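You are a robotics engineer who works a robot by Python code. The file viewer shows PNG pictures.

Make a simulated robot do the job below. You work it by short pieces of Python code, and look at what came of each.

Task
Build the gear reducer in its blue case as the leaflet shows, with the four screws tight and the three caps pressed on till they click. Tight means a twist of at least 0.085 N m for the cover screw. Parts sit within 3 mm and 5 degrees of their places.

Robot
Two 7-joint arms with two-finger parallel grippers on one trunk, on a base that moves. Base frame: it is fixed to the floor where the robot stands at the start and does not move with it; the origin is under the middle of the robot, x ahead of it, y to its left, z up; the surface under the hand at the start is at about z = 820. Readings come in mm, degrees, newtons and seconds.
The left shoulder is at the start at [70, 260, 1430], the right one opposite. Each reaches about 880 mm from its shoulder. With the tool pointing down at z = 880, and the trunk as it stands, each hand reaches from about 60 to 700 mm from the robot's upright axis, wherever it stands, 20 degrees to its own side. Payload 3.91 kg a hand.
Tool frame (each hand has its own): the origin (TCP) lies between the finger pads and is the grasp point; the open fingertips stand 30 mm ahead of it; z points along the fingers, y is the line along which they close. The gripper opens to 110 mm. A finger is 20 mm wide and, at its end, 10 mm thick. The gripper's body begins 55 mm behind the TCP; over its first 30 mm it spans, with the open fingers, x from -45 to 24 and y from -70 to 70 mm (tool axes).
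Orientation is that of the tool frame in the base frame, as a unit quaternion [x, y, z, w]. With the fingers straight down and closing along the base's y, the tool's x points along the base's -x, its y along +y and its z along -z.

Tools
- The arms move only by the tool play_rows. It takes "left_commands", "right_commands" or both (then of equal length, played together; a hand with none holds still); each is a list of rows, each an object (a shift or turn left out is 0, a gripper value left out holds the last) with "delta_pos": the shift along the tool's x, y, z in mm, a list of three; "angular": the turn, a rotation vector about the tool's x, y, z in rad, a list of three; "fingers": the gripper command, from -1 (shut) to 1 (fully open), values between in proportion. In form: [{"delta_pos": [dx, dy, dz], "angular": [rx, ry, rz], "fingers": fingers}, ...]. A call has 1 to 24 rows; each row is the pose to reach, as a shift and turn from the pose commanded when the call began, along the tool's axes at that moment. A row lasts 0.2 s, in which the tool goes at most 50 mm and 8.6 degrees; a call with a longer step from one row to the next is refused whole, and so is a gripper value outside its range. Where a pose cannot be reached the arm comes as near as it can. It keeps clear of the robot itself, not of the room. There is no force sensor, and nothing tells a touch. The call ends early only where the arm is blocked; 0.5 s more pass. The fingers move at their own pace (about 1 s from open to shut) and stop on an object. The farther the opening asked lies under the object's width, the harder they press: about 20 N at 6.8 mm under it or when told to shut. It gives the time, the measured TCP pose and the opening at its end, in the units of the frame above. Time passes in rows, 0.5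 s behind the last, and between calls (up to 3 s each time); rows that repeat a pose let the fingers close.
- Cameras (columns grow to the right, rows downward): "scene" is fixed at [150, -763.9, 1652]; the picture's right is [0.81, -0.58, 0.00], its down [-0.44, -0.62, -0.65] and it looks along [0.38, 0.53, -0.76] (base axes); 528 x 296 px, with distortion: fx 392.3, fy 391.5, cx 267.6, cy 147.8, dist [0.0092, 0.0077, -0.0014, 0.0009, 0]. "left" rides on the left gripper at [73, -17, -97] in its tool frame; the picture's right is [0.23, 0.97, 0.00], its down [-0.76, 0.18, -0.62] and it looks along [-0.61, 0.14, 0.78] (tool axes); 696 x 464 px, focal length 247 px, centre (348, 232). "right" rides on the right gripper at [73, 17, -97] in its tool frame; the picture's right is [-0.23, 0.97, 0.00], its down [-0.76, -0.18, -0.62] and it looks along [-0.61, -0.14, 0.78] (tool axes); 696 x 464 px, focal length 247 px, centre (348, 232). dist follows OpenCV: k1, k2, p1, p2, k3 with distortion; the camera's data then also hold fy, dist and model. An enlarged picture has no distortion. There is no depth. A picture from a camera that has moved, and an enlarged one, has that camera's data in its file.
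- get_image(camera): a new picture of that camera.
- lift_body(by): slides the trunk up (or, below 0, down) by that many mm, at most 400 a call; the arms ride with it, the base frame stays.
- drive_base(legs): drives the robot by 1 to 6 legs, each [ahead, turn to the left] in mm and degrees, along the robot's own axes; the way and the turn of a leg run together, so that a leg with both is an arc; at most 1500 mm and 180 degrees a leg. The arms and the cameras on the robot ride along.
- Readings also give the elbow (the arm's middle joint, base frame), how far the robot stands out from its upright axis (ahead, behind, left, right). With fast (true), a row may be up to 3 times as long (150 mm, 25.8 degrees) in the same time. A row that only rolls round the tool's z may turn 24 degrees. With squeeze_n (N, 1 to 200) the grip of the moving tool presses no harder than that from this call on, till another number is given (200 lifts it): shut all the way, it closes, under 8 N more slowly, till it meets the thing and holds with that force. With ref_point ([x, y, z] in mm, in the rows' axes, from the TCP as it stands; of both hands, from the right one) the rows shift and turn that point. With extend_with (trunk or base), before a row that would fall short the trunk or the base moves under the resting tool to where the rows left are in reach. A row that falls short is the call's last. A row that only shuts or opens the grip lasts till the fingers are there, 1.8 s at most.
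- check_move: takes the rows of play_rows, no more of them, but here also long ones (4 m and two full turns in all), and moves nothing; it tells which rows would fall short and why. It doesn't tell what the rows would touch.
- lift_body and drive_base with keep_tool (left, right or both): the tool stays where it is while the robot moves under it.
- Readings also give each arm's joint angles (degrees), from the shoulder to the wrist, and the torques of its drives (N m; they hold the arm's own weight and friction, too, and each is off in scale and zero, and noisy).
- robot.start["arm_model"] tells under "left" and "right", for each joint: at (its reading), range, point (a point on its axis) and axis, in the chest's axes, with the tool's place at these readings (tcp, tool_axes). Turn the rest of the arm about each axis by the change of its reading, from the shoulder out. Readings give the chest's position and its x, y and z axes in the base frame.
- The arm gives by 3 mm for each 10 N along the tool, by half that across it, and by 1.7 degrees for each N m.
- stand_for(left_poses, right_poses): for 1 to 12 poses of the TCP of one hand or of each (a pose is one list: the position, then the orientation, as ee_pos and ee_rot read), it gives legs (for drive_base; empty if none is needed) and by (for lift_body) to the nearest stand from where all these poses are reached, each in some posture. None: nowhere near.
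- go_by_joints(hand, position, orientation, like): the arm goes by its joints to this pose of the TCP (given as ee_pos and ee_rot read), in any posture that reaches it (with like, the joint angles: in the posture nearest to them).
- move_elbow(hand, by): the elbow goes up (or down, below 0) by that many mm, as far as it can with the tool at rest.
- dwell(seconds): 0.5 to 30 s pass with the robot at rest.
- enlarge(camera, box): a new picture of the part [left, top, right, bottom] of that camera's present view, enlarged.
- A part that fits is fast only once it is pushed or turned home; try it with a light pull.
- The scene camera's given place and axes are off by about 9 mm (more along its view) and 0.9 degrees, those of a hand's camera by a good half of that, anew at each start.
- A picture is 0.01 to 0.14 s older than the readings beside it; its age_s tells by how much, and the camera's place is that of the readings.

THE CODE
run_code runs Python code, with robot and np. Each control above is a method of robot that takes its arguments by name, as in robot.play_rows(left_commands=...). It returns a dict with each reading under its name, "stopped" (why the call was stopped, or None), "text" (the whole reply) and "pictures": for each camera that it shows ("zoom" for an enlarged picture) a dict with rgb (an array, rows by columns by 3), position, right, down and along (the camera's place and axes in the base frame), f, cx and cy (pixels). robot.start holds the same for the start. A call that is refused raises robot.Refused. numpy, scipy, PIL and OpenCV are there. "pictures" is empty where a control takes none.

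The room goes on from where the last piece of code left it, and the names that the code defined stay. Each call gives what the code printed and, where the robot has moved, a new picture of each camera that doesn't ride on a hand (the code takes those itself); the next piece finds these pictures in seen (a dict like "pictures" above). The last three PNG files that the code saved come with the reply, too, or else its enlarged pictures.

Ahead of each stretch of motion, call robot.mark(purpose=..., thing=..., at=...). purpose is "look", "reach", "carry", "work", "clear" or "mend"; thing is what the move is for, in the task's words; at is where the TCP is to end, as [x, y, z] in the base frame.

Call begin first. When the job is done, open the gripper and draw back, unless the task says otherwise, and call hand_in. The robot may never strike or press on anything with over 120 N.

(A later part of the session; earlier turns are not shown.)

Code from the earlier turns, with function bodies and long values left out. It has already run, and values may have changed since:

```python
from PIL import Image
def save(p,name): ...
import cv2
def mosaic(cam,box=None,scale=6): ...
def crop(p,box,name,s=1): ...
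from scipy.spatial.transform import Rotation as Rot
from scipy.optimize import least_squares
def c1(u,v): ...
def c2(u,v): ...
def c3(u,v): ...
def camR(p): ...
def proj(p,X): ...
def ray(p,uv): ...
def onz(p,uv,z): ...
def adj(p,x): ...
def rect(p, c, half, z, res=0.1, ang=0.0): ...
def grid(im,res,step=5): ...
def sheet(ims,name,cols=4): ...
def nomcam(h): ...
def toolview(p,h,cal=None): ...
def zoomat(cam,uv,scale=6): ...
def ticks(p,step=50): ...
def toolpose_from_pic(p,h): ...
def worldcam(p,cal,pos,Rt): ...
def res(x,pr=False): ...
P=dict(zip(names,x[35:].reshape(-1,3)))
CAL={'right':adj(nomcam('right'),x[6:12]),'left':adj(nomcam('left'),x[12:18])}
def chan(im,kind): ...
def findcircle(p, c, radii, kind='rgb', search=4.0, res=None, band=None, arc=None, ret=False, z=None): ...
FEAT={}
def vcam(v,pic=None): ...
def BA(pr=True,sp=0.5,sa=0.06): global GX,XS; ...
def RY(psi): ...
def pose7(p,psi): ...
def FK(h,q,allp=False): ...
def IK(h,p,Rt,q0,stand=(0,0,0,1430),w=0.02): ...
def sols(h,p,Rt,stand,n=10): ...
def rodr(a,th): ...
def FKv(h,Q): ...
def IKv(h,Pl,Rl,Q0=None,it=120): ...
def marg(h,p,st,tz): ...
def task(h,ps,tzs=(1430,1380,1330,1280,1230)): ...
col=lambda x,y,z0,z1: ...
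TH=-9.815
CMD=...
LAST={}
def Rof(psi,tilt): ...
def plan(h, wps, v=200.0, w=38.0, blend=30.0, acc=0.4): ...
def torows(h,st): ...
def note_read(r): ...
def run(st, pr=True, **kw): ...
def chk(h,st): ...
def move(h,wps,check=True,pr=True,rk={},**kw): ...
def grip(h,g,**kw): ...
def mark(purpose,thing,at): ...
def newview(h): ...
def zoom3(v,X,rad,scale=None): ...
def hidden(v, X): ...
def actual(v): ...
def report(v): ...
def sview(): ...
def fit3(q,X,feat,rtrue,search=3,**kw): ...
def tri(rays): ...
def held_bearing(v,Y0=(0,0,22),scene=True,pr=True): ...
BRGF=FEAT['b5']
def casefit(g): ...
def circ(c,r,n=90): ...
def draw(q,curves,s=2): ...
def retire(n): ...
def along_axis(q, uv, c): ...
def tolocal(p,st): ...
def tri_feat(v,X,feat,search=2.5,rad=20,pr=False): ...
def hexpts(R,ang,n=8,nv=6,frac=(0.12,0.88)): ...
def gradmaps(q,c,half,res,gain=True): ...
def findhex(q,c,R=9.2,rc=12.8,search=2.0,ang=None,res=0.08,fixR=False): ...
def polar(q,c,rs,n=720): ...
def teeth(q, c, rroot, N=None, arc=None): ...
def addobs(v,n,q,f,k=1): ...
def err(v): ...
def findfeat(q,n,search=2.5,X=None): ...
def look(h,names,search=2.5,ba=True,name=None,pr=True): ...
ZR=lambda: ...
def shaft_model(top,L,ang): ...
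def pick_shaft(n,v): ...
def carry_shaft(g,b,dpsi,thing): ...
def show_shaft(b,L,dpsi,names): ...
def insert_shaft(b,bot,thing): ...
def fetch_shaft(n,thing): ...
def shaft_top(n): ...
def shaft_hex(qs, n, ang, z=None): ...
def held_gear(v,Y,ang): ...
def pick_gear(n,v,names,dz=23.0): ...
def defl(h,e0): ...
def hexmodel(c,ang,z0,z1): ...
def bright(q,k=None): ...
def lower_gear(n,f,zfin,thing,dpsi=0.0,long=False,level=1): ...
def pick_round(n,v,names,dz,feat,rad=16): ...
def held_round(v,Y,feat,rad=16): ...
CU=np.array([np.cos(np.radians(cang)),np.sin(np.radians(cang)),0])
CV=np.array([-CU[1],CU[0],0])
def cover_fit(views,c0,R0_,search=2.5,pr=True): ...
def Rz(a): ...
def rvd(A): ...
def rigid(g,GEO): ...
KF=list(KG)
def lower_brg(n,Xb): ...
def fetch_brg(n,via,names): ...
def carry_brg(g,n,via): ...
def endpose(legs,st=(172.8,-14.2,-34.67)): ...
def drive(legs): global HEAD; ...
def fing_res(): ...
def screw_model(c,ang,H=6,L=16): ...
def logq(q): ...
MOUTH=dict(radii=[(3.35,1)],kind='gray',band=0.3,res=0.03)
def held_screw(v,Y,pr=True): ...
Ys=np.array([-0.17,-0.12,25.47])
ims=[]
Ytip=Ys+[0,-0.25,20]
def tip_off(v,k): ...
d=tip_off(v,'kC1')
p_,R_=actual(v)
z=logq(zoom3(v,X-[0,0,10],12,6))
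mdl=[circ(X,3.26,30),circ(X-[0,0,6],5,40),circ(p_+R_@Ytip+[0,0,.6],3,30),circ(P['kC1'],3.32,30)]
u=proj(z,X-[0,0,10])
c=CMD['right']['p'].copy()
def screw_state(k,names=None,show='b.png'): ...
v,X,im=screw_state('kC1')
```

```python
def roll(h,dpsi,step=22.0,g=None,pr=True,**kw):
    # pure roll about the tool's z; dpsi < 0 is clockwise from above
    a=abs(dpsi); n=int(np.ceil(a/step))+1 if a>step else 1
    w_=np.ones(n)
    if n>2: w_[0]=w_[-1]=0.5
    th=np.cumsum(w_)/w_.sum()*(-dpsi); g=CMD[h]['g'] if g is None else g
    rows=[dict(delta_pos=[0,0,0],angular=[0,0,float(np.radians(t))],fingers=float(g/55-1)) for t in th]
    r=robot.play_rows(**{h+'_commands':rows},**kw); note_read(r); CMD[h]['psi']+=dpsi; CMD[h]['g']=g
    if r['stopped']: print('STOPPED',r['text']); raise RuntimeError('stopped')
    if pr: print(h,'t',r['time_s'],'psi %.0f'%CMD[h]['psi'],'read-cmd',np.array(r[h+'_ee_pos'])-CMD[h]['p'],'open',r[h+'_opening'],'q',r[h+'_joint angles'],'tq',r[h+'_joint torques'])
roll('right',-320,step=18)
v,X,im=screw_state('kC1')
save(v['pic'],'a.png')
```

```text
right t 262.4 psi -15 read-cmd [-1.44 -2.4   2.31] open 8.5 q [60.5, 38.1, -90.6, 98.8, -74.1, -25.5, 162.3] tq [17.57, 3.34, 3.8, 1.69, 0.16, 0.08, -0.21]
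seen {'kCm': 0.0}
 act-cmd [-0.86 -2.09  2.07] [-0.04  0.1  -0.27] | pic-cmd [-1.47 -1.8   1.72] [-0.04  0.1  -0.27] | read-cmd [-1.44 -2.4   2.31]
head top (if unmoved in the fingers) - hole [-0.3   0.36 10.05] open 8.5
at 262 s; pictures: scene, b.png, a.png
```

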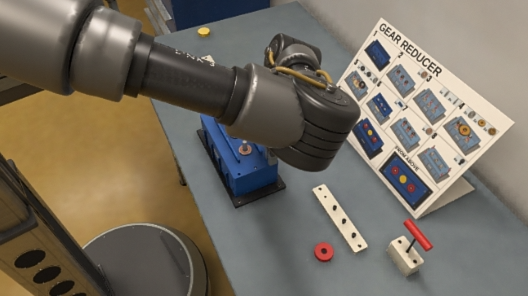

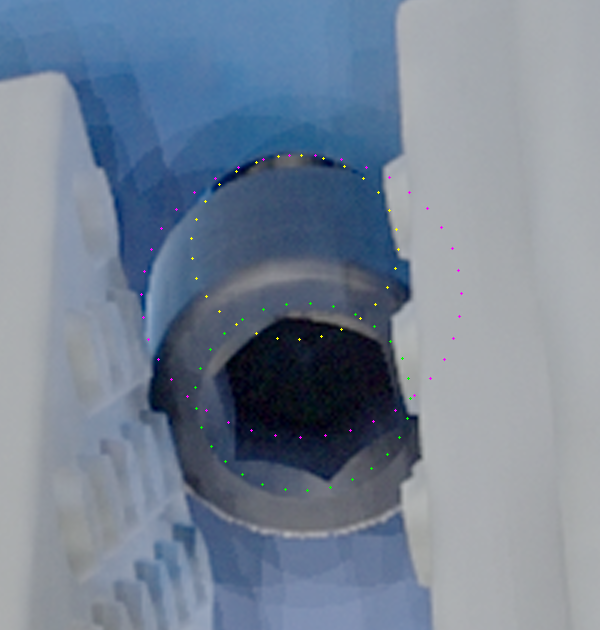

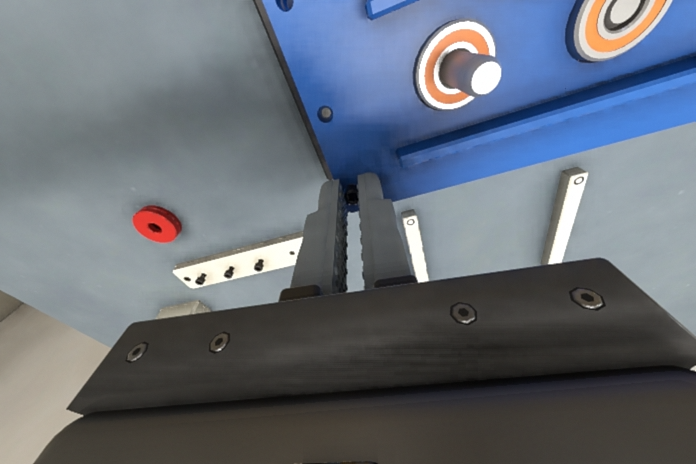

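```python
s=sview()
for n in 'ABC':
    P['u'+n]=P['kb'+n]+[0,0.4,5.25]; FEAT['u'+n]=BRGF
def pose_only(v,sp=0.55,sa=0.04):
    ns=list(v['obs'])
    if not ns: v['e']=np.zeros(6); return {}
    X=np.array([P[n] for n in ns]); uv=np.array([v['obs'][n][0] for n in ns]); sg=np.array([v['obs'][n][1] for n in ns]); cal=CAL[v['h']]; Rc=camR(cal)
    def rs(e):
        Rt=Rot.from_rotvec(e[3:]).as_matrix()@v['R']; c=(X-v['pos']-e[:3]-Rt@cal['position'])@(Rt@Rc)
        return np.r_[((c[:,:2]/c[:,2:]-uv)/np.hypot(sg,0.05/c[:,2])[:,None]).ravel(),e[:3]/sp,e[3:]/np.radians(sa)]
    v['e']=least_squares(rs,np.zeros(6),loss='soft_l1',x_scale=[1,1,1,.002,.002,.002]).x; q=vcam(v)
    return {n:float(np.linalg.norm(np.cross(P[n]-q['position'],ray(dict(q,f=1,cx=0,cy=0),v['obs'][n][0])))) for n in ns}
def look(h,names,search=2.5,name=None,pr=True):
    v=newview(h); ims=[]
    for n in names:
        if FEAT.get(n) is None or hidden(v,P[n]): continue
        rm=max(r for r,s in FEAT[n]['radii']); q=zoom3(v,P[n],rm+search+2)
        if q is None: continue
        f=findfeat(q,n,search)
        if f is None: continue
        cv2.putText(f['im'],n+(' ok' if f['ok'] else ' --'),(5,24),0,0.9,(255,255,0),2); ims.append(cv2.resize(f['im'],(160,160)))
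        if f['ok']: addobs(v,n,q,f)
    if name and ims: sheet(ims,name,10)
    d=pose_only(v)
    while len(d)>2 and max(d.values())>0.3: v['obs'].pop(max(d,key=d.get)); d=pose_only(v)
    if pr: print('seen',{n:round(a,2) for n,a in d.items()},'act-cmd',err(v),rvd(actual(v)[1]@v['cR'].T))
    return v
# upper bearings as landmarks: from the last good views of the left hand and this one
S2v=sview()
for n in 'ABC':
    X=P['u'+n]; q=zoom3(v,X,18)
    if q is not None:
        f=findfeat(q,'u'+n,2); print(n,'hand',f['X']-P['kb'+n],f['q'])
    q=zoom3(S2v,X,18,6); f=findfeat(q,'u'+n,2); print(n,'scene',f['X']-P['kb'+n],f['q'])
def rows_roll(th0,dpsi,step,g,dz0=0.0,dz1=0.0):
    n=int(np.ceil(abs(dpsi)/step))+1; w_=np.ones(n); w_[0]=w_[-1]=0.5; u=np.cumsum(w_)/w_.sum()
    return [dict(delta_pos=[0,0,float(dz0+(dz1-dz0)*a)],angular=[0,0,float(np.radians(th0-dpsi*a))],fingers=float(g/55-1)) for a in u]
def stroke(h,dpsi,g,dz=0.0,step=23.0,**kw):
    rows=[dict(delta_pos=[0,0,0],angular=[0,0,0],fingers=float(g/55-1))]+rows_roll(0,dpsi,step,g,0,dz)
    r=robot.play_rows(**{h+'_commands':rows},**kw); note_read(r); CMD[h]['psi']+=dpsi; CMD[h]['g']=g; CMD[h]['p']=CMD[h]['p']-[0,0,dz]
    if r['stopped']: print('STOPPED',r['text']); raise RuntimeError('stopped')
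    print(' t',r['time_s'],'psi %.0f'%CMD[h]['psi'],'read-cmd',np.array(r[h+'_ee_pos'])-CMD[h]['p'],'open',r[h+'_opening'],'q7',r[h+'_joint angles'][6],'tq7',r[h+'_joint torques'][6])
stroke('right',320,17,dz=-1.3)
v=look('right',[n for n in KF if n!='kC1'])
def screw_top(v,k,hgt,pr=True):
    ax=P['h'+k[1:]].copy(); ax[2]=P[k][2]+hgt; z=logq(zoom3(v,ax-[0,0,2],10,6)); f=findcircle(z,ax,search=1.2,ret=True,**MOUTH)
    zz,m=along_axis(z,f['uv'],ax)
    if pr: print(k,'head top %.2f'%(zz-P[k][2]),'miss',m,'r',f['r'],'q %.2f'%f['q'])
    return zz-P[k][2],f,z
hgt,f,z=screw_top(v,'kC1',10.3); sheet([z['rgb'],f['im']],'b.png')
```

```text
A scene [ 1.62 -1.88  5.25] 0.24583333333333332
B hand [-0.23  0.27  5.25] 0.5666666666666667
B scene [-1.48  0.94  5.25] 0.24166666666666667
C hand [-0.23  0.49  5.25] 0.7708333333333334
C scene [-0.55  0.27  5.25] 0.7958333333333333
 t 266.5 psi 305 read-cmd [-0.14 -0.8   0.51] open 17.3 q7 -148.2 tq7 -0.29
seen {'kC0': 0.01, 'kCm': 0.02} act-cmd [-0.5  -1.26  1.41] [-0.06 -0.35  0.26]
kC1 head top 10.35 miss [0.2  0.09] r [3.14] q 0.62
at 267 s; pictures: scene, b.png
```

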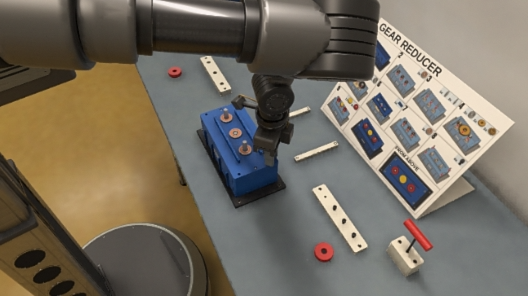

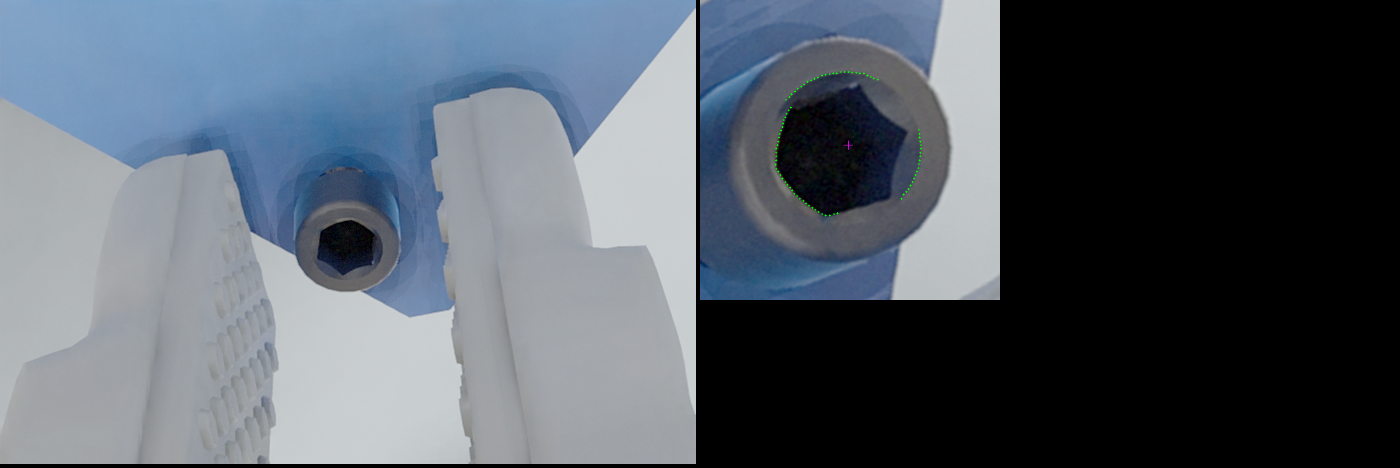

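```python
def head_fit(z,X,search=1.2):
    # centre of the head's top from its far outline (r 5, 0.45 below the top) and the socket's mouth
    X=np.array(X,float); res=0.03; im,G,c0=gradmaps(z,X,5+search+1.2,res)
    d=(X-z['position']); tn=np.hypot(d[0],d[1])/-d[2]; d2=d[:2]/np.hypot(d[0],d[1]); a0=np.arctan2(d2[1],d2[0])
    th=a0+np.radians(np.linspace(-95,95,60)); n1=np.c_[np.cos(th),np.sin(th)]; p1=4.97*n1-0.45*tn*d2
    th=a0+np.radians(np.linspace(-80,80,24)); n2=np.c_[np.cos(th),np.sin(th)]; p2=3.26*n2
    p=np.vstack([p1,p2]); nr=np.vstack([n1,n2])
    sc=lambda dx,dy: np.sqrt(np.abs(G(np.stack([dx,dy],-1)[...,None,:]+p,nr))+1e-4).mean(-1)
    g_=np.arange(-search,search+1e-6,0.04); DX,DY=np.meshgrid(g_,g_); S=sc(DX,DY); k=np.unravel_index(S.argmax(),S.shape)
    o=np.array([DX[k],DY[k]]); im=im.copy()
    for a in p+o: cv2.circle(im,(int(round(c0-a[1]/res)),int(round(c0-a[0]/res))),1,(0,255,0),-1)
    Xo=X+[*o,0]; return dict(X=Xo,uv=proj(z,Xo),im=cv2.resize(im,(330,330)),s=S[k])
def screw_top(v,k,hgt,pr=True):
    ax=P['h'+k[1:]].copy(); ax[2]=P[k][2]+hgt; z=logq(zoom3(v,ax-[0,0,2],10,6)); f=head_fit(z,ax)
    zz,m=along_axis(z,f['uv'],ax)
    if pr: print(k,'head top %.2f'%(zz-P[k][2]),'miss',m,'s %.2f'%f['s'])
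    return zz-P[k][2],f,z
hgt,f,z=screw_top(v,'kC1',10.3); ims=[f['im']]
p_,R_=actual(v); ax=np.r_[P['hC1'][:2],P['kC1'][2]+hgt]; print('head in tool',R_.T@(ax-p_))
def cycle(k,hgt,ang=320):
    stroke('right',-ang,0,dz=ang/360)
    vv=look('right',[n for n in KF if n!=k],pr=False); h1,f1,z1=screw_top(vv,k,hgt-ang/360)
    return vv,h1,f1
c=CMD['right']['p']
v,hgt,f=cycle('kC1',hgt); ims.append(f['im'])
stroke('right',320,17); v=look('right',[n for n in KF if n!='kC1']); hgt,f,z=screw_top(v,'kC1',hgt); ims.append(f['im'])
p_,R_=actual(v); ax=np.r_[P['hC1'][:2],P['kC1'][2]+hgt]; print('head in tool',R_.T@(ax-p_))
sheet(ims,'b.png')
```

```text
kC1 head top 9.66 miss [0.2  0.09] s 1.09
head in tool [-0.59 -0.78 26.5 ]
 t 270.5 psi -15 read-cmd [ 0.16 -2.6   1.3 ] open 7.7 q7 161.9 tq7 -0.3
kC1 head top 9.23 miss [0.16 0.32] s 0.76
 t 274.3 psi 305 read-cmd [-0.94 -1.2  -0.4 ] open 16.8 q7 -148.9 tq7 -0.35
seen {'kC0': 0.02, 'kCm': 0.02} act-cmd [-0.77 -1.25  0.61] [-0.16 -0.    0.12]
kC1 head top 8.77 miss [0.15 0.07] s 1.08
head in tool [-0.81 -0.42 25.7 ]
at 274 s; pictures: scene, b.png
```

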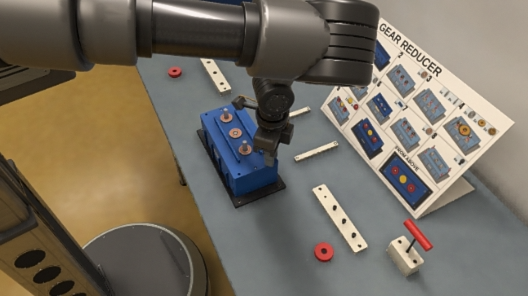

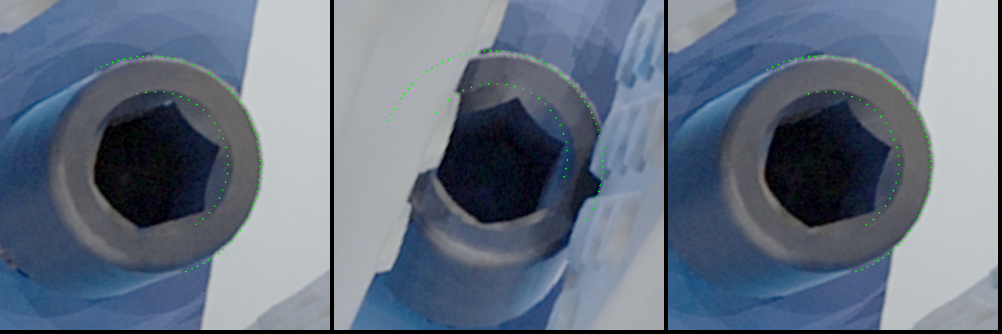

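```python
def stroke(h,dpsi,g,d=(0,0,0),pre=None,step=23.0,**kw):
    # d: world shift spread over the roll; pre: world shift made while the fingers start to move
    R0_=Rof(CMD[h]['psi'],CMD[h]['tilt']); fg=float(g/55-1); b=np.zeros(3) if pre is None else R0_.T@np.array(pre,float); dl=R0_.T@np.array(d,float)
    row=lambda p,a: dict(delta_pos=[float(x) for x in p],angular=[0,0,float(np.radians(a))],fingers=fg)
    rows=[] if pre is None else [dict(row(b,0),fingers=float(CMD[h]['g']/55-1))]
    rows.append(row(b,0))
    n=int(np.ceil(abs(dpsi)/step))+1; w_=np.ones(n); w_[0]=w_[-1]=0.5; u=np.cumsum(w_)/w_.sum()
    rows+=[row(b+dl*a,-dpsi*a) for a in u]
    r=robot.play_rows(**{h+'_commands':rows},**kw); note_read(r); CMD[h]['psi']+=dpsi; CMD[h]['g']=g; CMD[h]['p']=CMD[h]['p']+R0_@(b+dl)
    if r['stopped']: print('STOPPED',r['text']); raise RuntimeError('stopped')
    print(' t',r['time_s'],'psi %.0f'%CMD[h]['psi'],'read-cmd',np.array(r[h+'_ee_pos'])-CMD[h]['p'],'open',r[h+'_opening'],'q7',r[h+'_joint angles'][6],'tq7',r[h+'_joint torques'][6])
def hex_angle(z,X):
    # azimuth of the socket's corners, from the dark opening's far scallops
    t=np.radians(np.arange(0,360,2.)); im=polar(z,X,np.linspace(1.9,2.9,8),180).astype(float).mean(-1).mean(0)
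    d=X-z['position']; a0=np.arctan2(d[1],d[0]); w_=np.clip(np.cos(t-a0)*3+0.5,0,1)
    A=np.c_[np.ones_like(t),np.cos(t),np.sin(t),np.cos(2*t),np.sin(2*t),np.cos(6*t),np.sin(6*t)]
    c=np.linalg.lstsq(A*w_[:,None],-im*w_,rcond=None)[0]; return np.degrees(np.arctan2(c[6],c[5]))/6%60,np.hypot(c[5],c[6])
def survey(k,hgt,ims):
    v=look('right',[n for n in KF if n!=k],pr=False); h1,f,z=screw_top(v,k,hgt); ims.append(f['im'])
    p_,R_=actual(v); X=onz(z,f['uv'],P[k][2]+h1); hx=hex_angle(z,X); print('  seen',list(v['obs']),'head - tcp',X-p_,'hex %.1f (%.1f)'%hx)
    return v,h1,X-p_,hx[0]
ims=[]; v,hgt,off,hx=survey('kC1',hgt,ims)
stroke('right',-320,0,d=[0,0,-0.89],pre=[off[0]*0.7,off[1]*0.7,off[2]+25.0])
stroke('right',320,17); v,hgt,off,hx=survey('kC1',hgt-0.87,ims)
stroke('right',-320,0,d=[0,0,-0.89])
stroke('right',320,17); v,hgt,off,hx=survey('kC1',hgt-0.87,ims)
sheet(ims,'b.png')
```

```text
kC1 head top 8.82 miss [0.15 0.07] s 1.09
  seen ['kC0', 'kCm'] head - tcp [  0.27  -0.91 -25.65] hex 43.3 (10.8)
 t 278.3 psi -15 read-cmd [-1.83 -0.87  1.34] open 8.9 q7 161.7 tq7 -0.31
 t 282.5 psi 305 read-cmd [-0.33 -2.57  1.24] open 16.6 q7 -148.4 tq7 -0.23
kC1 head top 7.85 miss [0.14 0.07] s 1.07
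  seen ['kC0', 'kCm'] head - tcp [  0.04   0.38 -25.72] hex 31.7 (11.0)
 t 286.5 psi -15 read-cmd [-0.63 -1.87 -0.27] open 9.1 q7 161.0 tq7 -0.28
 t 290.6 psi 305 read-cmd [-1.53 -1.47  0.03] open 17.2 q7 -149.3 tq7 -0.3
kC1 head top 7.66 miss [0.03 0.01] s 1.16
  seen ['kC0', 'kCm'] head - tcp [  0.48   0.4  -24.17] hex 13.8 (10.7)
at 291 s; pictures: scene, b.png
```

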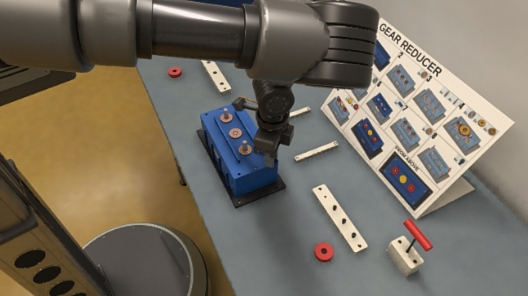

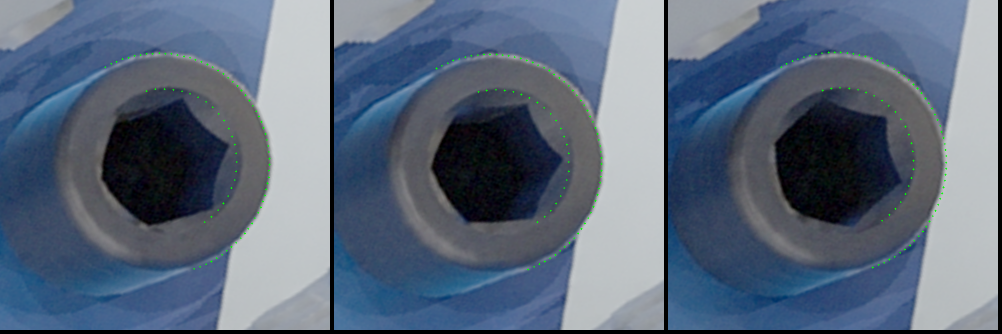

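```python
def cover_check(names=None):
    s=sview(); out={}
    for n in names or ['kA0','kAm','kA1','kC0','kCm','kC1']:
        q=zoom3(s,P[n],8,6); f=findfeat(q,n,1.2) if FEAT.get(n) else None
        if f is not None and f['ok'] and f['q']>0.75: out[n]=f['X']-P[n]; print(n,out[n][:2],'from the case',(f['X']-P[{'kAm':'pinA','kCm':'pinC'}.get(n,'h'+n[1:])])[:2])
    return out
o=cover_check()
print(P['kA0'][2]-P['hA0'][2])
z=logq(zoom3(v,P['kC1']+[0,0,3],10,6)); save(z,'b.png')
```

```text
kA0 [ 0.03 -0.02] from the case [ 0.09 -0.4 ]
kAm [0.01 0.02] from the case [ 0.07 -0.36]
kC0 [-0.03 -0.01] from the case [ 0.15 -0.41]
kCm [-0.02 -0.  ] from the case [ 0.14 -0.4 ]
9.900237553444754
at 291 s; pictures: b.png
```

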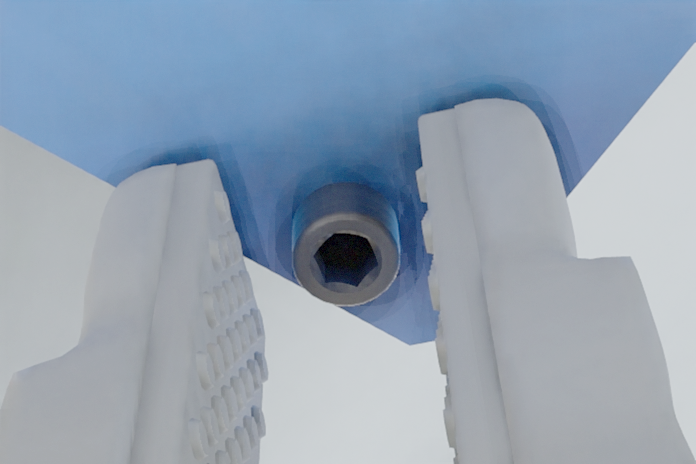

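```python
ims=[]
stroke('right',-320,0,d=[0,0,-0.6])
v,hgt,off,hx=survey('kC1',6.3,ims)
z=logq(zoom3(v,P['kC1']+[0,0,3],10,6)); sheet([z['rgb'],ims[0]],'b.png')
```

```text
t 294.7 psi -15 read-cmd [-1.03 -1.27  0.63] open 8.7 q7 161.5 tq7 -0.25
kC1 head top 6.94 miss [0.02 0.05] s 0.92
  seen ['kCm'] head - tcp [ -0.12  -0.02 -25.1 ] hex 57.6 (7.8)
at 295 s; pictures: scene, b.png
```

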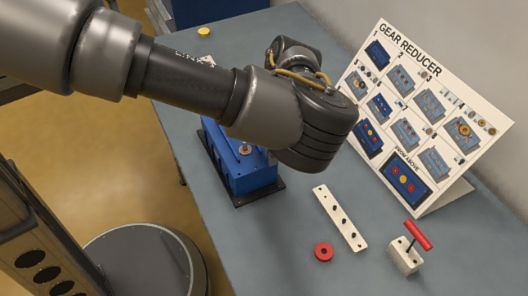

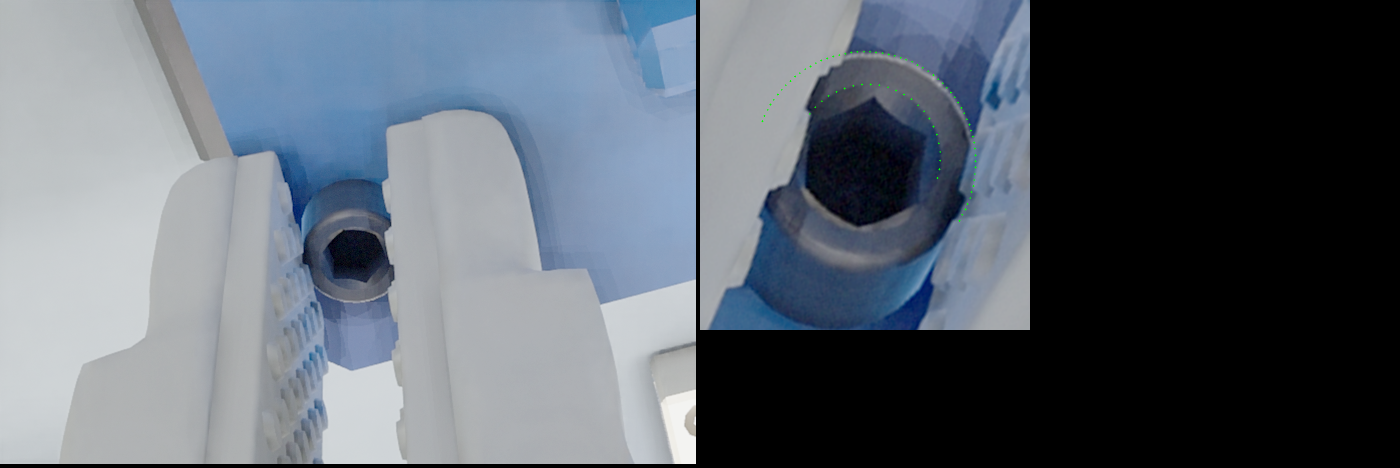

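```python
ims=[]
stroke('right',320,17); v,hgt,off,hx0=survey('kC1',6.9,ims)
stroke('right',-320,0,d=[0,0,-0.6])
v,hgt,off,hx=survey('kC1',6.1,ims); print('turned mod 60',(hx0-hx)%60)
z=logq(zoom3(v,P['kC1']+[0,0,3],10,6)); sheet([z['rgb']]+ims,'b.png')
```

```text
t 298.8 psi 305 read-cmd [-0.83 -2.37  0.53] open 16.8 q7 -148.9 tq7 -0.28
kC1 head top 6.47 miss [0.11 0.05] s 1.07
  seen ['kC0', 'kCm'] head - tcp [  0.46   0.44 -24.56] hex 52.8 (10.8)
 t 302.7 psi -15 read-cmd [ 0.17 -0.77  0.83] open 8.8 q7 161.8 tq7 -0.26
kC1 head top 5.80 miss [0.12 0.24] s 0.82
  seen ['kCm'] head - tcp [ -0.32   0.23 -25.24] hex 53.8 (8.8)
turned mod 60 58.94915148114168
at 303 s; pictures: scene
```

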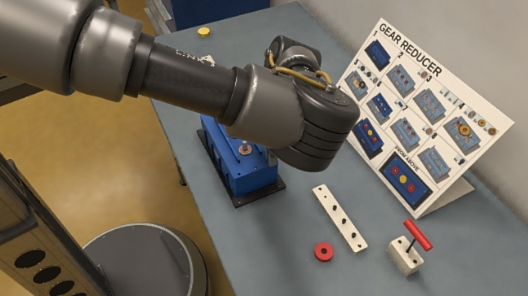

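View /workdir/runs/start0/b.png

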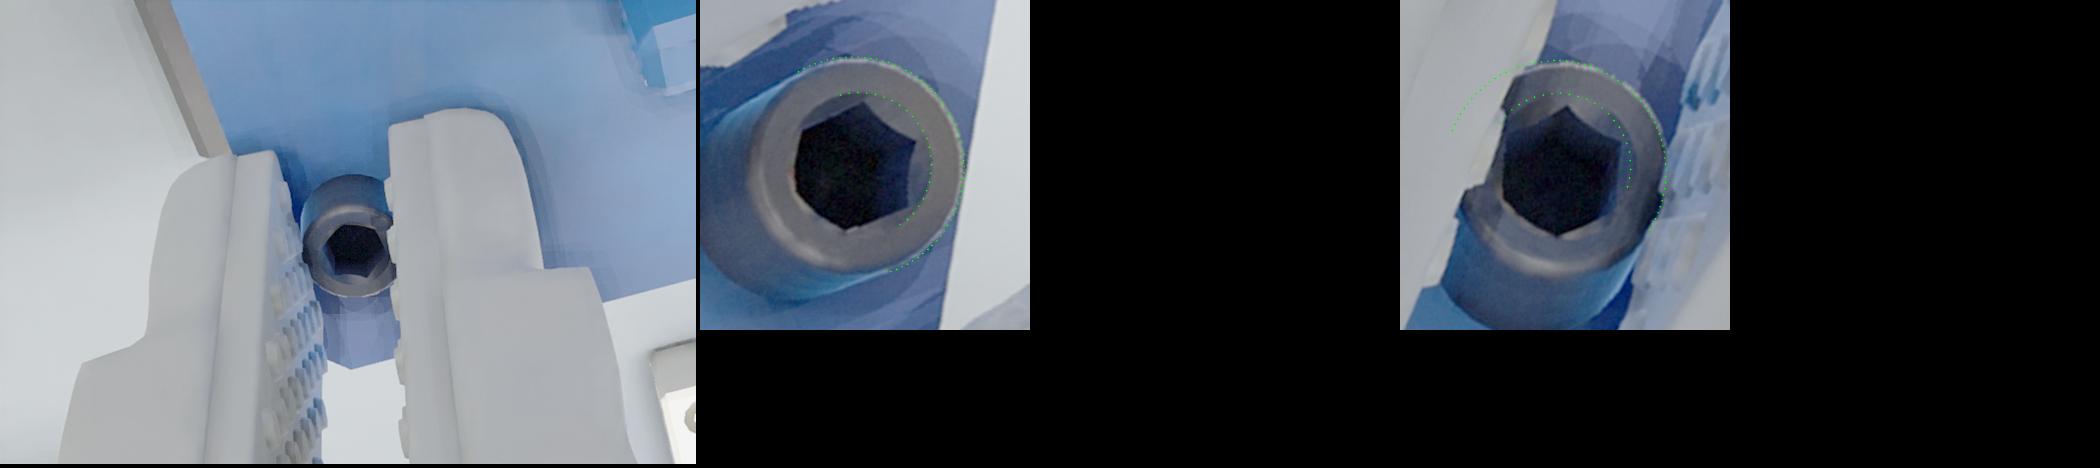

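```python
s=sview(); q=vcam(s); ims=[]
RL={'ra0':(271.5,122.5),'ra1':(307.5,110),'rc0':(297.5,159.3),'rc1':(334,146)}
for n,uv in RL.items():
    X=onz(q,uv,P['cA0'][2]-10); z=zoom3(v,X,12); zs=zoom3(s,X,12,6)
    ims+=[grid(rect(zs,X,12,X[2],0.08),0.08), grid(rect(z,X,12,X[2],0.08),0.08) if z is not None else np.zeros((300,300,3),np.uint8)]
sheet(ims,'a.png',4); save(v['pic'],'b.png')
```

```text
at 303 s; pictures: a.png, b.png
```

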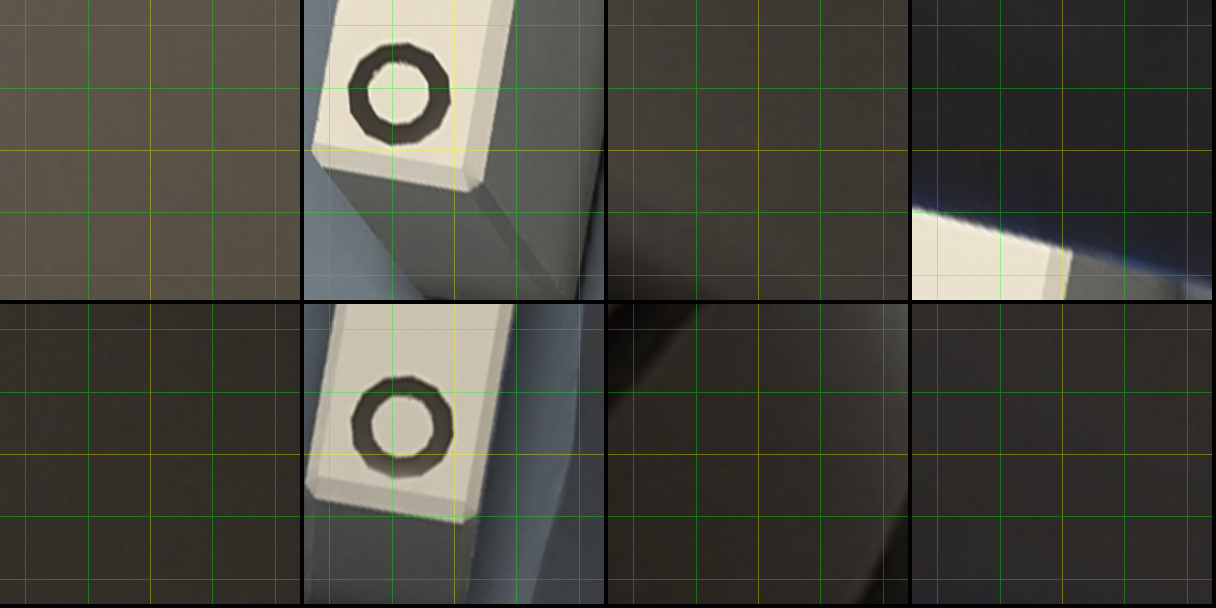

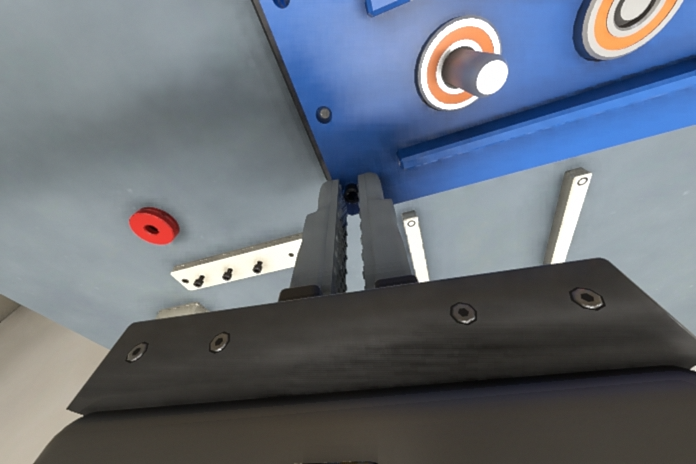

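```python
RING=dict(radii=[(4.05,1),(2.55,-1)],kind='gray',band=0.5)
cc=np.mean([P[n] for n in ['cA0','cA1','cC0','cC1']],0)
for n in ['ra0','rc0']:
    X=onz(q,RL[n],cc[2]-10); f=findcircle(zoom3(v,X,12),X,search=7,**RING); d=f['X']-cc; print(n,d@CU,d@CV,f['r'],f['q']); P[n]=f['X']
def to_screw(n):
    c=CMD['right']['p'].copy()
    mark('clear','screw',c+[0,0,35])
    grip('right',20,pr=False)
    g=P[n]+[1.0,1.7,24.3]
    mark('reach','screw',g)
    ps=CMD['right']['psi']; far=c[1]>-200
    wp=[dict(p=[c[0],c[1],985 if far else 965],psi=ps+12,b=18)]
    if far: wp.append(dict(p=[565,-250,980],psi=ps+(170-ps)*0.55,b=50))
    else: wp.append(dict(p=[c[0]*0.4+g[0]*0.6,-385,950],psi=ps+(170-ps)*0.6,b=30))
    move('right',wp+[dict(p=g+[0,0,32],psi=180+TH,b=12),dict(p=g+[0,0,9],v=70)],w=41)
    v=look('right',['sr1','sr2','kh1','kh2','rc0','rc1'])
    z=logq(zoom3(v,P[n],8,6)); f=findcircle(z,P[n],search=1.5,ret=True,**MOUTH); print(n,f['X']-P[n],f['q']); p_,R_=actual(v)
    return v,f['X']-p_
v,off=to_screw('sc2'); print(off)
s=sview()
for n in ['ra0','rc0']:
    d=P[n]-cc; P[n[:2]+'1']=P[n]-2*(d@CU)*CU
for n in RL:
    f=findcircle(zoom3(s,P[n],10,6),P[n],search=2,**RING); print(n,None if f is None else (f['X']-P[n],f['r'],f['q']))
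```

```text
ra0 -59.18374228119824 74.38161383923536 [4.07 2.45] 0.9958333333333333
rc0 -59.18102383591284 -75.226938821052 [4.07 2.45] 1.0
right hand would fall short: row 13 (row 13: joint 5, 7 at its end (1 is at the shoulder); short by 4.0 mm and 97.0 degrees; another posture of the arm reaches the last pose; with extend_with the robot looks for a place from which the rows are in reach)
Traceback (most recent call last):
  File "code98", line 20, in <module>
    v,off=to_screw('sc2'); print(off)
          ~~~~~~~~^^^^^^^
  File "code98", line 16, in to_screw
    move('right',wp+[dict(p=g+[0,0,32],psi=180+TH,b=12),dict(p=g+[0,0,9],v=70)],w=41)
    ~~~~^^^^^^^^^^^^^^^^^^^^^^^^^^^^^^^^^^^^^^^^^^^^^^^^^^^^^^^^^^^^^^^^^^^^^^^^^^^^^
  File "code19", line 59, in move
    if 'every row is in reach' not in t: print(t); raise RuntimeError('reach')
                                                   ^^^^^^^^^^^^^^^^^^^^^^^^^^^
RuntimeError: reach
at 303 s; pictures: scene, 1238_zoom.png, 1239_zoom.png
```

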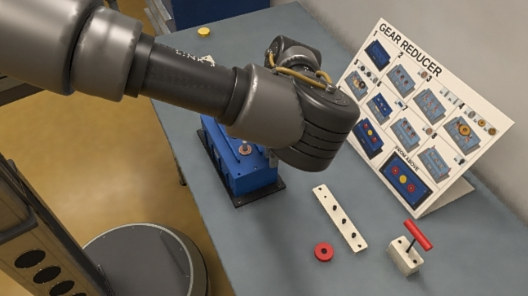

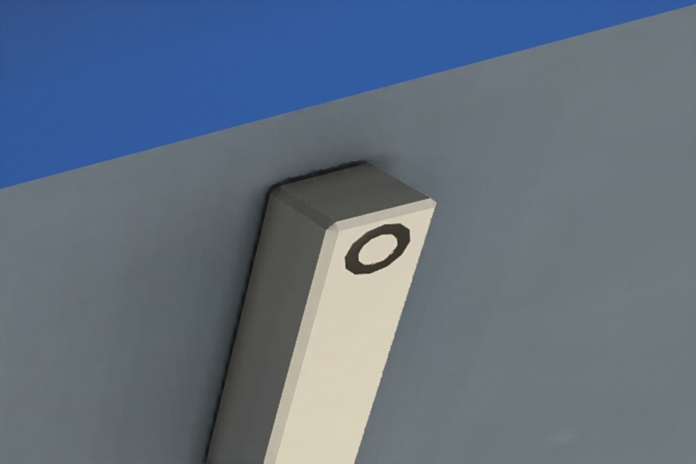

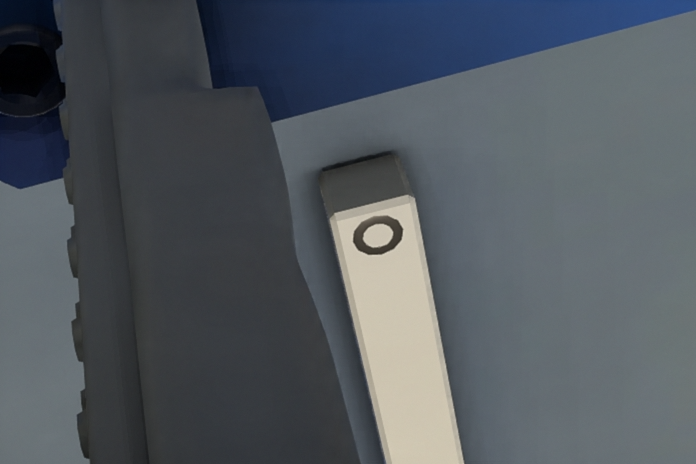

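```python
def torows(h,st):
    c=CMD[h]; R0_=Rof(c['psi'],c['tilt']); rows=[]
    for s,g in st:
        rv=Rot.from_matrix(R0_.T@Rof(s[3],s[4:])).as_rotvec(); want=-np.radians(s[3]-c['psi']); a=np.linalg.norm(rv)
        if a>1e-6 and abs(want)>2.5: rv=min([rv/a*(a+2*np.pi*k) for k in (-2,-1,0,1)],key=lambda r:abs(r[2]-want))
        rows.append(dict(delta_pos=[float(a) for a in R0_.T@(s[:3]-c['p'])],angular=[float(a) for a in rv],fingers=float(np.clip(g/55-1,-1,1))))
    return rows
def to_screw(n):
    c=CMD['right']['p'].copy()
    if CMD['right']['g']<15:
        mark('clear','screw',c+[0,0,35]); grip('right',20,pr=False)
    g=P[n]+[1.0,1.7,24.3]
    mark('reach','screw',g)
    ps=CMD['right']['psi']; far=c[1]>-200
    wp=[dict(p=[c[0],c[1],990 if far else 968],psi=ps+14,b=18)]
    if far: wp.append(dict(p=[565,-250,985],psi=ps+(170-ps)*0.55,b=50))
    else: wp.append(dict(p=[c[0]*0.4+g[0]*0.6,-385,955],psi=ps+(170-ps)*0.6,b=30))
    move('right',wp+[dict(p=g+[0,0,32],psi=180+TH,b=12),dict(p=g+[0,0,9],v=70)],w=41)
    v=look('right',['sr1','sr2','kh1','kh2','rc0','rc1'])
    z=logq(zoom3(v,P[n],8,6)); f=findcircle(z,P[n],search=1.5,ret=True,**MOUTH); print(n,f['X']-P[n],f['q']); p_,R_=actual(v)
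    return v,f['X']-p_
v,off=to_screw('sc2'); print(off)
s=sview()
for n in ['ra0','rc0']:
    d=P[n]-cc; P[n[:2]+'1']=P[n]-2*(d@CU)*CU
RING=dict(radii=[(4.07,1),(2.45,-1)],kind='gray',band=0.5)
for n in RL:
    f=findcircle(zoom3(s,P[n],10,6),P[n],search=2,**RING); d=f['X']-cc; print(n,d@CU,d@CV,f['r'],f['q'])
```

```text
right t 309.6 cmd [ 568.63 -462.71  878.72] 170.2 read-cmd [-0.83 -1.19  1.78] open 19.7 q [72.1, 38.4, -125.6, 68.0, -41.7, 2.4, -45.1] tq [20.27, 3.83, 2.7, -0.56, 0.09, -0.09, -0.19] chest z 1433.1
seen {'sr1': 0.02, 'sr2': 0.01} act-cmd [-1.94 -1.92  1.12] [-0.04  0.1   0.03]
sc2 [-0.02 -0.05  0.  ] 0.9833333333333333
[  0.92   0.17 -34.42]
ra0 -60.83871151925233 75.64507230418913 [4.07 2.53] 0.2791666666666667
ra1 60.222627214131 74.5186810170037 [4.02 2.52] 0.2875
rc0 -58.95856755059329 -74.91647273224693 [4.03 2.48] 0.9875
rc1 56.19254915453505 -73.72701212517123 [3.54 2.63] 0.3333333333333333
at 310 s; pictures: scene, 1252_zoom.png, 1253_zoom.png, 1254_zoom.png
```

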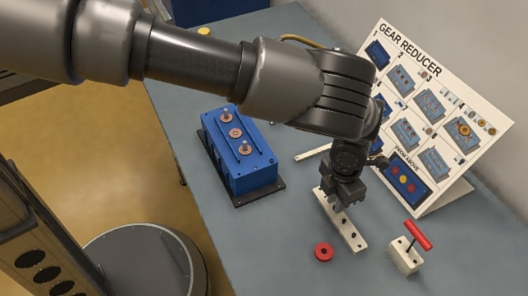

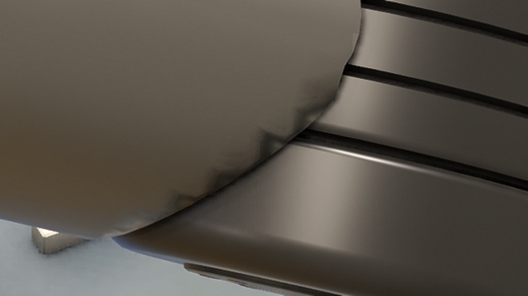

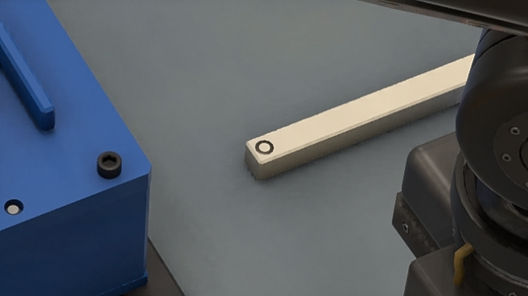

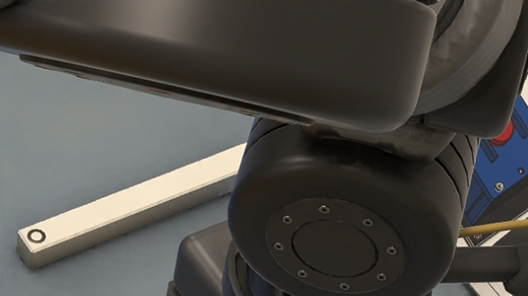

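```python
for n,(a,b) in dict(ra0=(-59,75),ra1=(59,75),rc0=(-59,-75),rc1=(59,-75)).items(): P[n]=cc+a*CU+b*CV-[0,0,9.95]; FEAT[n]=RING
def scene_screw(k,hgt=6.0):
    ax=P['h'+k[1:]].copy(); ax[2]=P[k][2]+hgt; z=logq(zoom3(sview(),ax,10,6)); f=head_fit(z,ax); zz,m=along_axis(z,f['uv'],ax)
    print(k,'scene: head top %.2f'%(zz-P[k][2]),m,'%.2f'%f['s']); return f['im']
im0=scene_screw('kC1'); FEAT['kC1']=None
for n in 'ABC':
    X=P['u'+n]; f=findfeat(zoom3(s,X,18,6),'u'+n,2); print(n,f['X']-P['kb'+n],f['q'])
    if f['q']>0.7: P['u'+n]=f['X']
LM=KF+['uA','uB','uC','ra0','ra1','rc0','rc1','rk1','sr1']
def take_screw(n,off,k,ps):
    c=CMD['right']['p'].copy()
    move('right',[dict(p=c+off+[0,0.3,24.8])],v=40,pr=False)
    grip('right',0)
    vv=look('right',['sr1','sr2','rc0'],pr=False); p_,R_=actual(vv); Y,z,f=held_screw(vv,R_.T@(P[n]-p_))
    t=P[k]+[0.6,1.6,0]; c=CMD['right']['p'].copy(); far=k[1]=='A'
    mark('carry','screw',P[k]+[0,0,36])
    wp=[dict(p=c+[0,0,15],v=40,b=0),dict(p=c+[-12,16,90],psi=200,b=30)]
    if far: wp+=[dict(p=[530,-270,1005],psi=250,b=60),dict(p=[t[0],t[1],1002],psi=ps-15,b=18)]
    else: wp+=[dict(p=[t[0]+15,t[1]-25,985],psi=ps-30,b=20),dict(p=t+[0,0,70],psi=ps-12,b=8)]
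    move('right',wp+[dict(p=t+[0,0,Y[2]+21+3.5],psi=ps,v=60)],w=41)
    return Y
def hover_check(k,Y,dy=0.0):
    v=look('right',LM,name='a.png'); p_,R_=actual(v); X=p_+R_@Y; tip=p_+R_@(Y+[0,dy,21])
    aim=0.35*P[k]+0.65*P['h'+k[1:]]; aim[2]=P[k][2]; print('tip - aim',tip-aim)
    z=logq(zoom3(v,X-[0,0,10],12,6)); mdl=[circ(X,3.26,30),circ(X-[0,0,6],5,40),circ(tip+[0,0,1.6],3,30),circ(P[k],3.32,30)]
    u=proj(z,X-[0,0,10]); Image.fromarray(draw(z,mdl,3)[max(0,int(u[1]*3)-420):int(u[1]*3)+330,int(u[0]*3)-250:int(u[0]*3)+250]).save('b.png')
    return v,tip-aim
Ys=take_screw('sc2',off,'kA0',320)
v,d=hover_check('kA0',Ys)
```

```text
kC1 scene: head top 4.14 [ 0. -0.] 0.59
A [-0.37  0.21  5.25] 0.8
B [-0.51  0.03  5.25] 1.0
C [-0.54  0.28  5.25] 0.7958333333333333
right t 311.2 cmd [ 569.55 -462.24  869.09] 170.2 read-cmd [-1.15 -1.56  0.61] open 8.5 q [70.7, 37.4, -125.6, 65.6, -40.9, 3.1, -45.6] tq [21.04, 4.2, 2.26, -0.83, -0.05, -0.02, -0.26] chest z 1433.1
screw in tool [-0.42 -0.11 24.34] [3.26] 0.83
right t 316.4 cmd [450.14 -79.44 958.28] 320.0 read-cmd [-1.14 -2.06  0.52] open 8.5 q [82.6, -2.1, -127.1, 99.8, -54.5, -13.3, -130.2] tq [20.58, 0.62, 4.13, 1.53, -0.04, -0.02, -0.17] chest z 1429.1
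seen {'kA1': 0.02, 'rk1': 0.02} act-cmd [-0.78 -0.95  1.58] [ 0.05 -0.12  0.  ]
tip - aim [0.21 0.09 5.08]
at 316 s; pictures: scene, a.png, b.png
```

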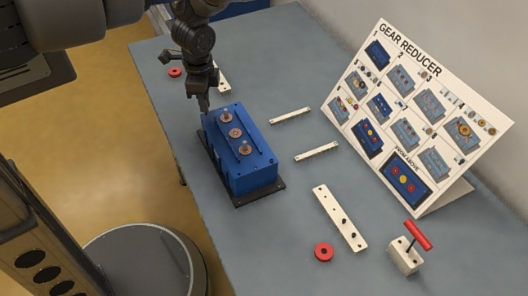

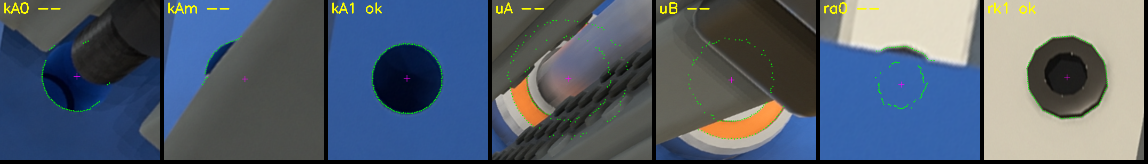

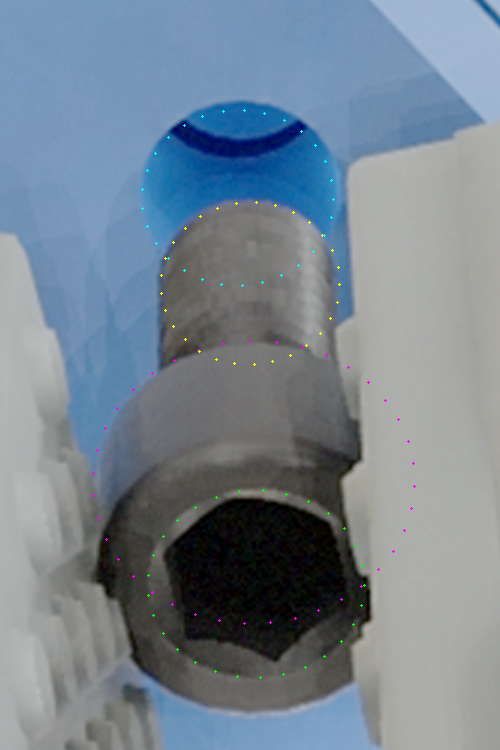

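```python
def add_hole(v,k):
    q=zoom3(v,P[k],8); d=q['position']-P[k]; a=np.degrees(np.arctan2(d[1],d[0]))
    f=findcircle(q,P[k],search=1.5,arc=(a-100,a+100),**FEAT[k]); print('hole',f['X']-P[k],f['r'],'%.2f'%f['q'])
    if f['q']>0.6 and abs(f['r'][0]-3.32)<0.15: addobs(v,k,q,dict(f,q=1)); print(pose_only(v))
def hover_check(k,Y,dy=-0.1,v=None):
    if v is None: v=look('right',[n for n in LM if n!=k],name='a.png')
    add_hole(v,k); p_,R_=actual(v); X=p_+R_@Y; tip=p_+R_@(Y+[0,dy,21])
    aim=0.35*P[k]+0.65*P['h'+k[1:]]; aim[2]=P[k][2]; print('tip - aim',tip-aim,'act-cmd',err(v))
    z=logq(zoom3(v,X-[0,0,10],12,6)); mdl=[circ(X,3.26,30),circ(X-[0,0,6],5,40),circ(tip+[0,0,1.6],3,30),circ(P[k],3.32,30)]
    u=proj(z,X-[0,0,10]); Image.fromarray(draw(z,mdl,3)[max(0,int(u[1]*3)-420):int(u[1]*3)+330,int(u[0]*3)-250:int(u[0]*3)+250]).save('b.png')
    return v,tip-aim
v,d=hover_check('kA0',Ys,v=v)
def insert_screw(k,d):
    c=CMD['right']['p'].copy(); l=np.array([-d[0],-d[1],0])
    mark('work','screw',c+l+[0,0,-d[2]-11])
    move('right',[dict(p=c+l+[0,0,-d[2]+1.8],v=10,b=0.8),dict(p=c+l+[0,0,-d[2]-11.2],v=14)])
    v=look('right',[n for n in LM if n!=k]); p_,R_=actual(v); X=p_+R_@Ys; print('head top - hole',X-P[k]); Y2,z,f=held_screw(v,Ys)
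    Image.fromarray(logq(z)['rgb']).save('c.png'); return v,X-P[k]
assert np.hypot(d[0],d[1])<1.5
v,X=insert_screw('kA0',d)
```

```text
hole [0.14 0.08 0.  ] [3.64] 0.84
tip - aim [0.14 0.01 5.08] act-cmd [-0.78 -0.95  1.58]
right t 318.3 cmd [450.   -79.45 942.  ] 320.0 read-cmd [-0.9  -0.75  2.  ] open 8.5 q [80.8, -2.4, -128.0, 97.5, -53.4, -13.9, -131.8] tq [18.53, 1.19, 2.82, 1.19, 0.01, -0.01, -0.31] chest z 1429.3
seen {'kA1': 0.01, 'rk1': 0.0} act-cmd [-0.56 -1.07  3.01] [ 0.2  -0.17  0.06]
head top - hole [ 0.22  0.25 11.23]
screw in tool [-0.29 -0.08 24.34] [3.11] 0.57
at 318 s; pictures: scene, b.png, c.png
```

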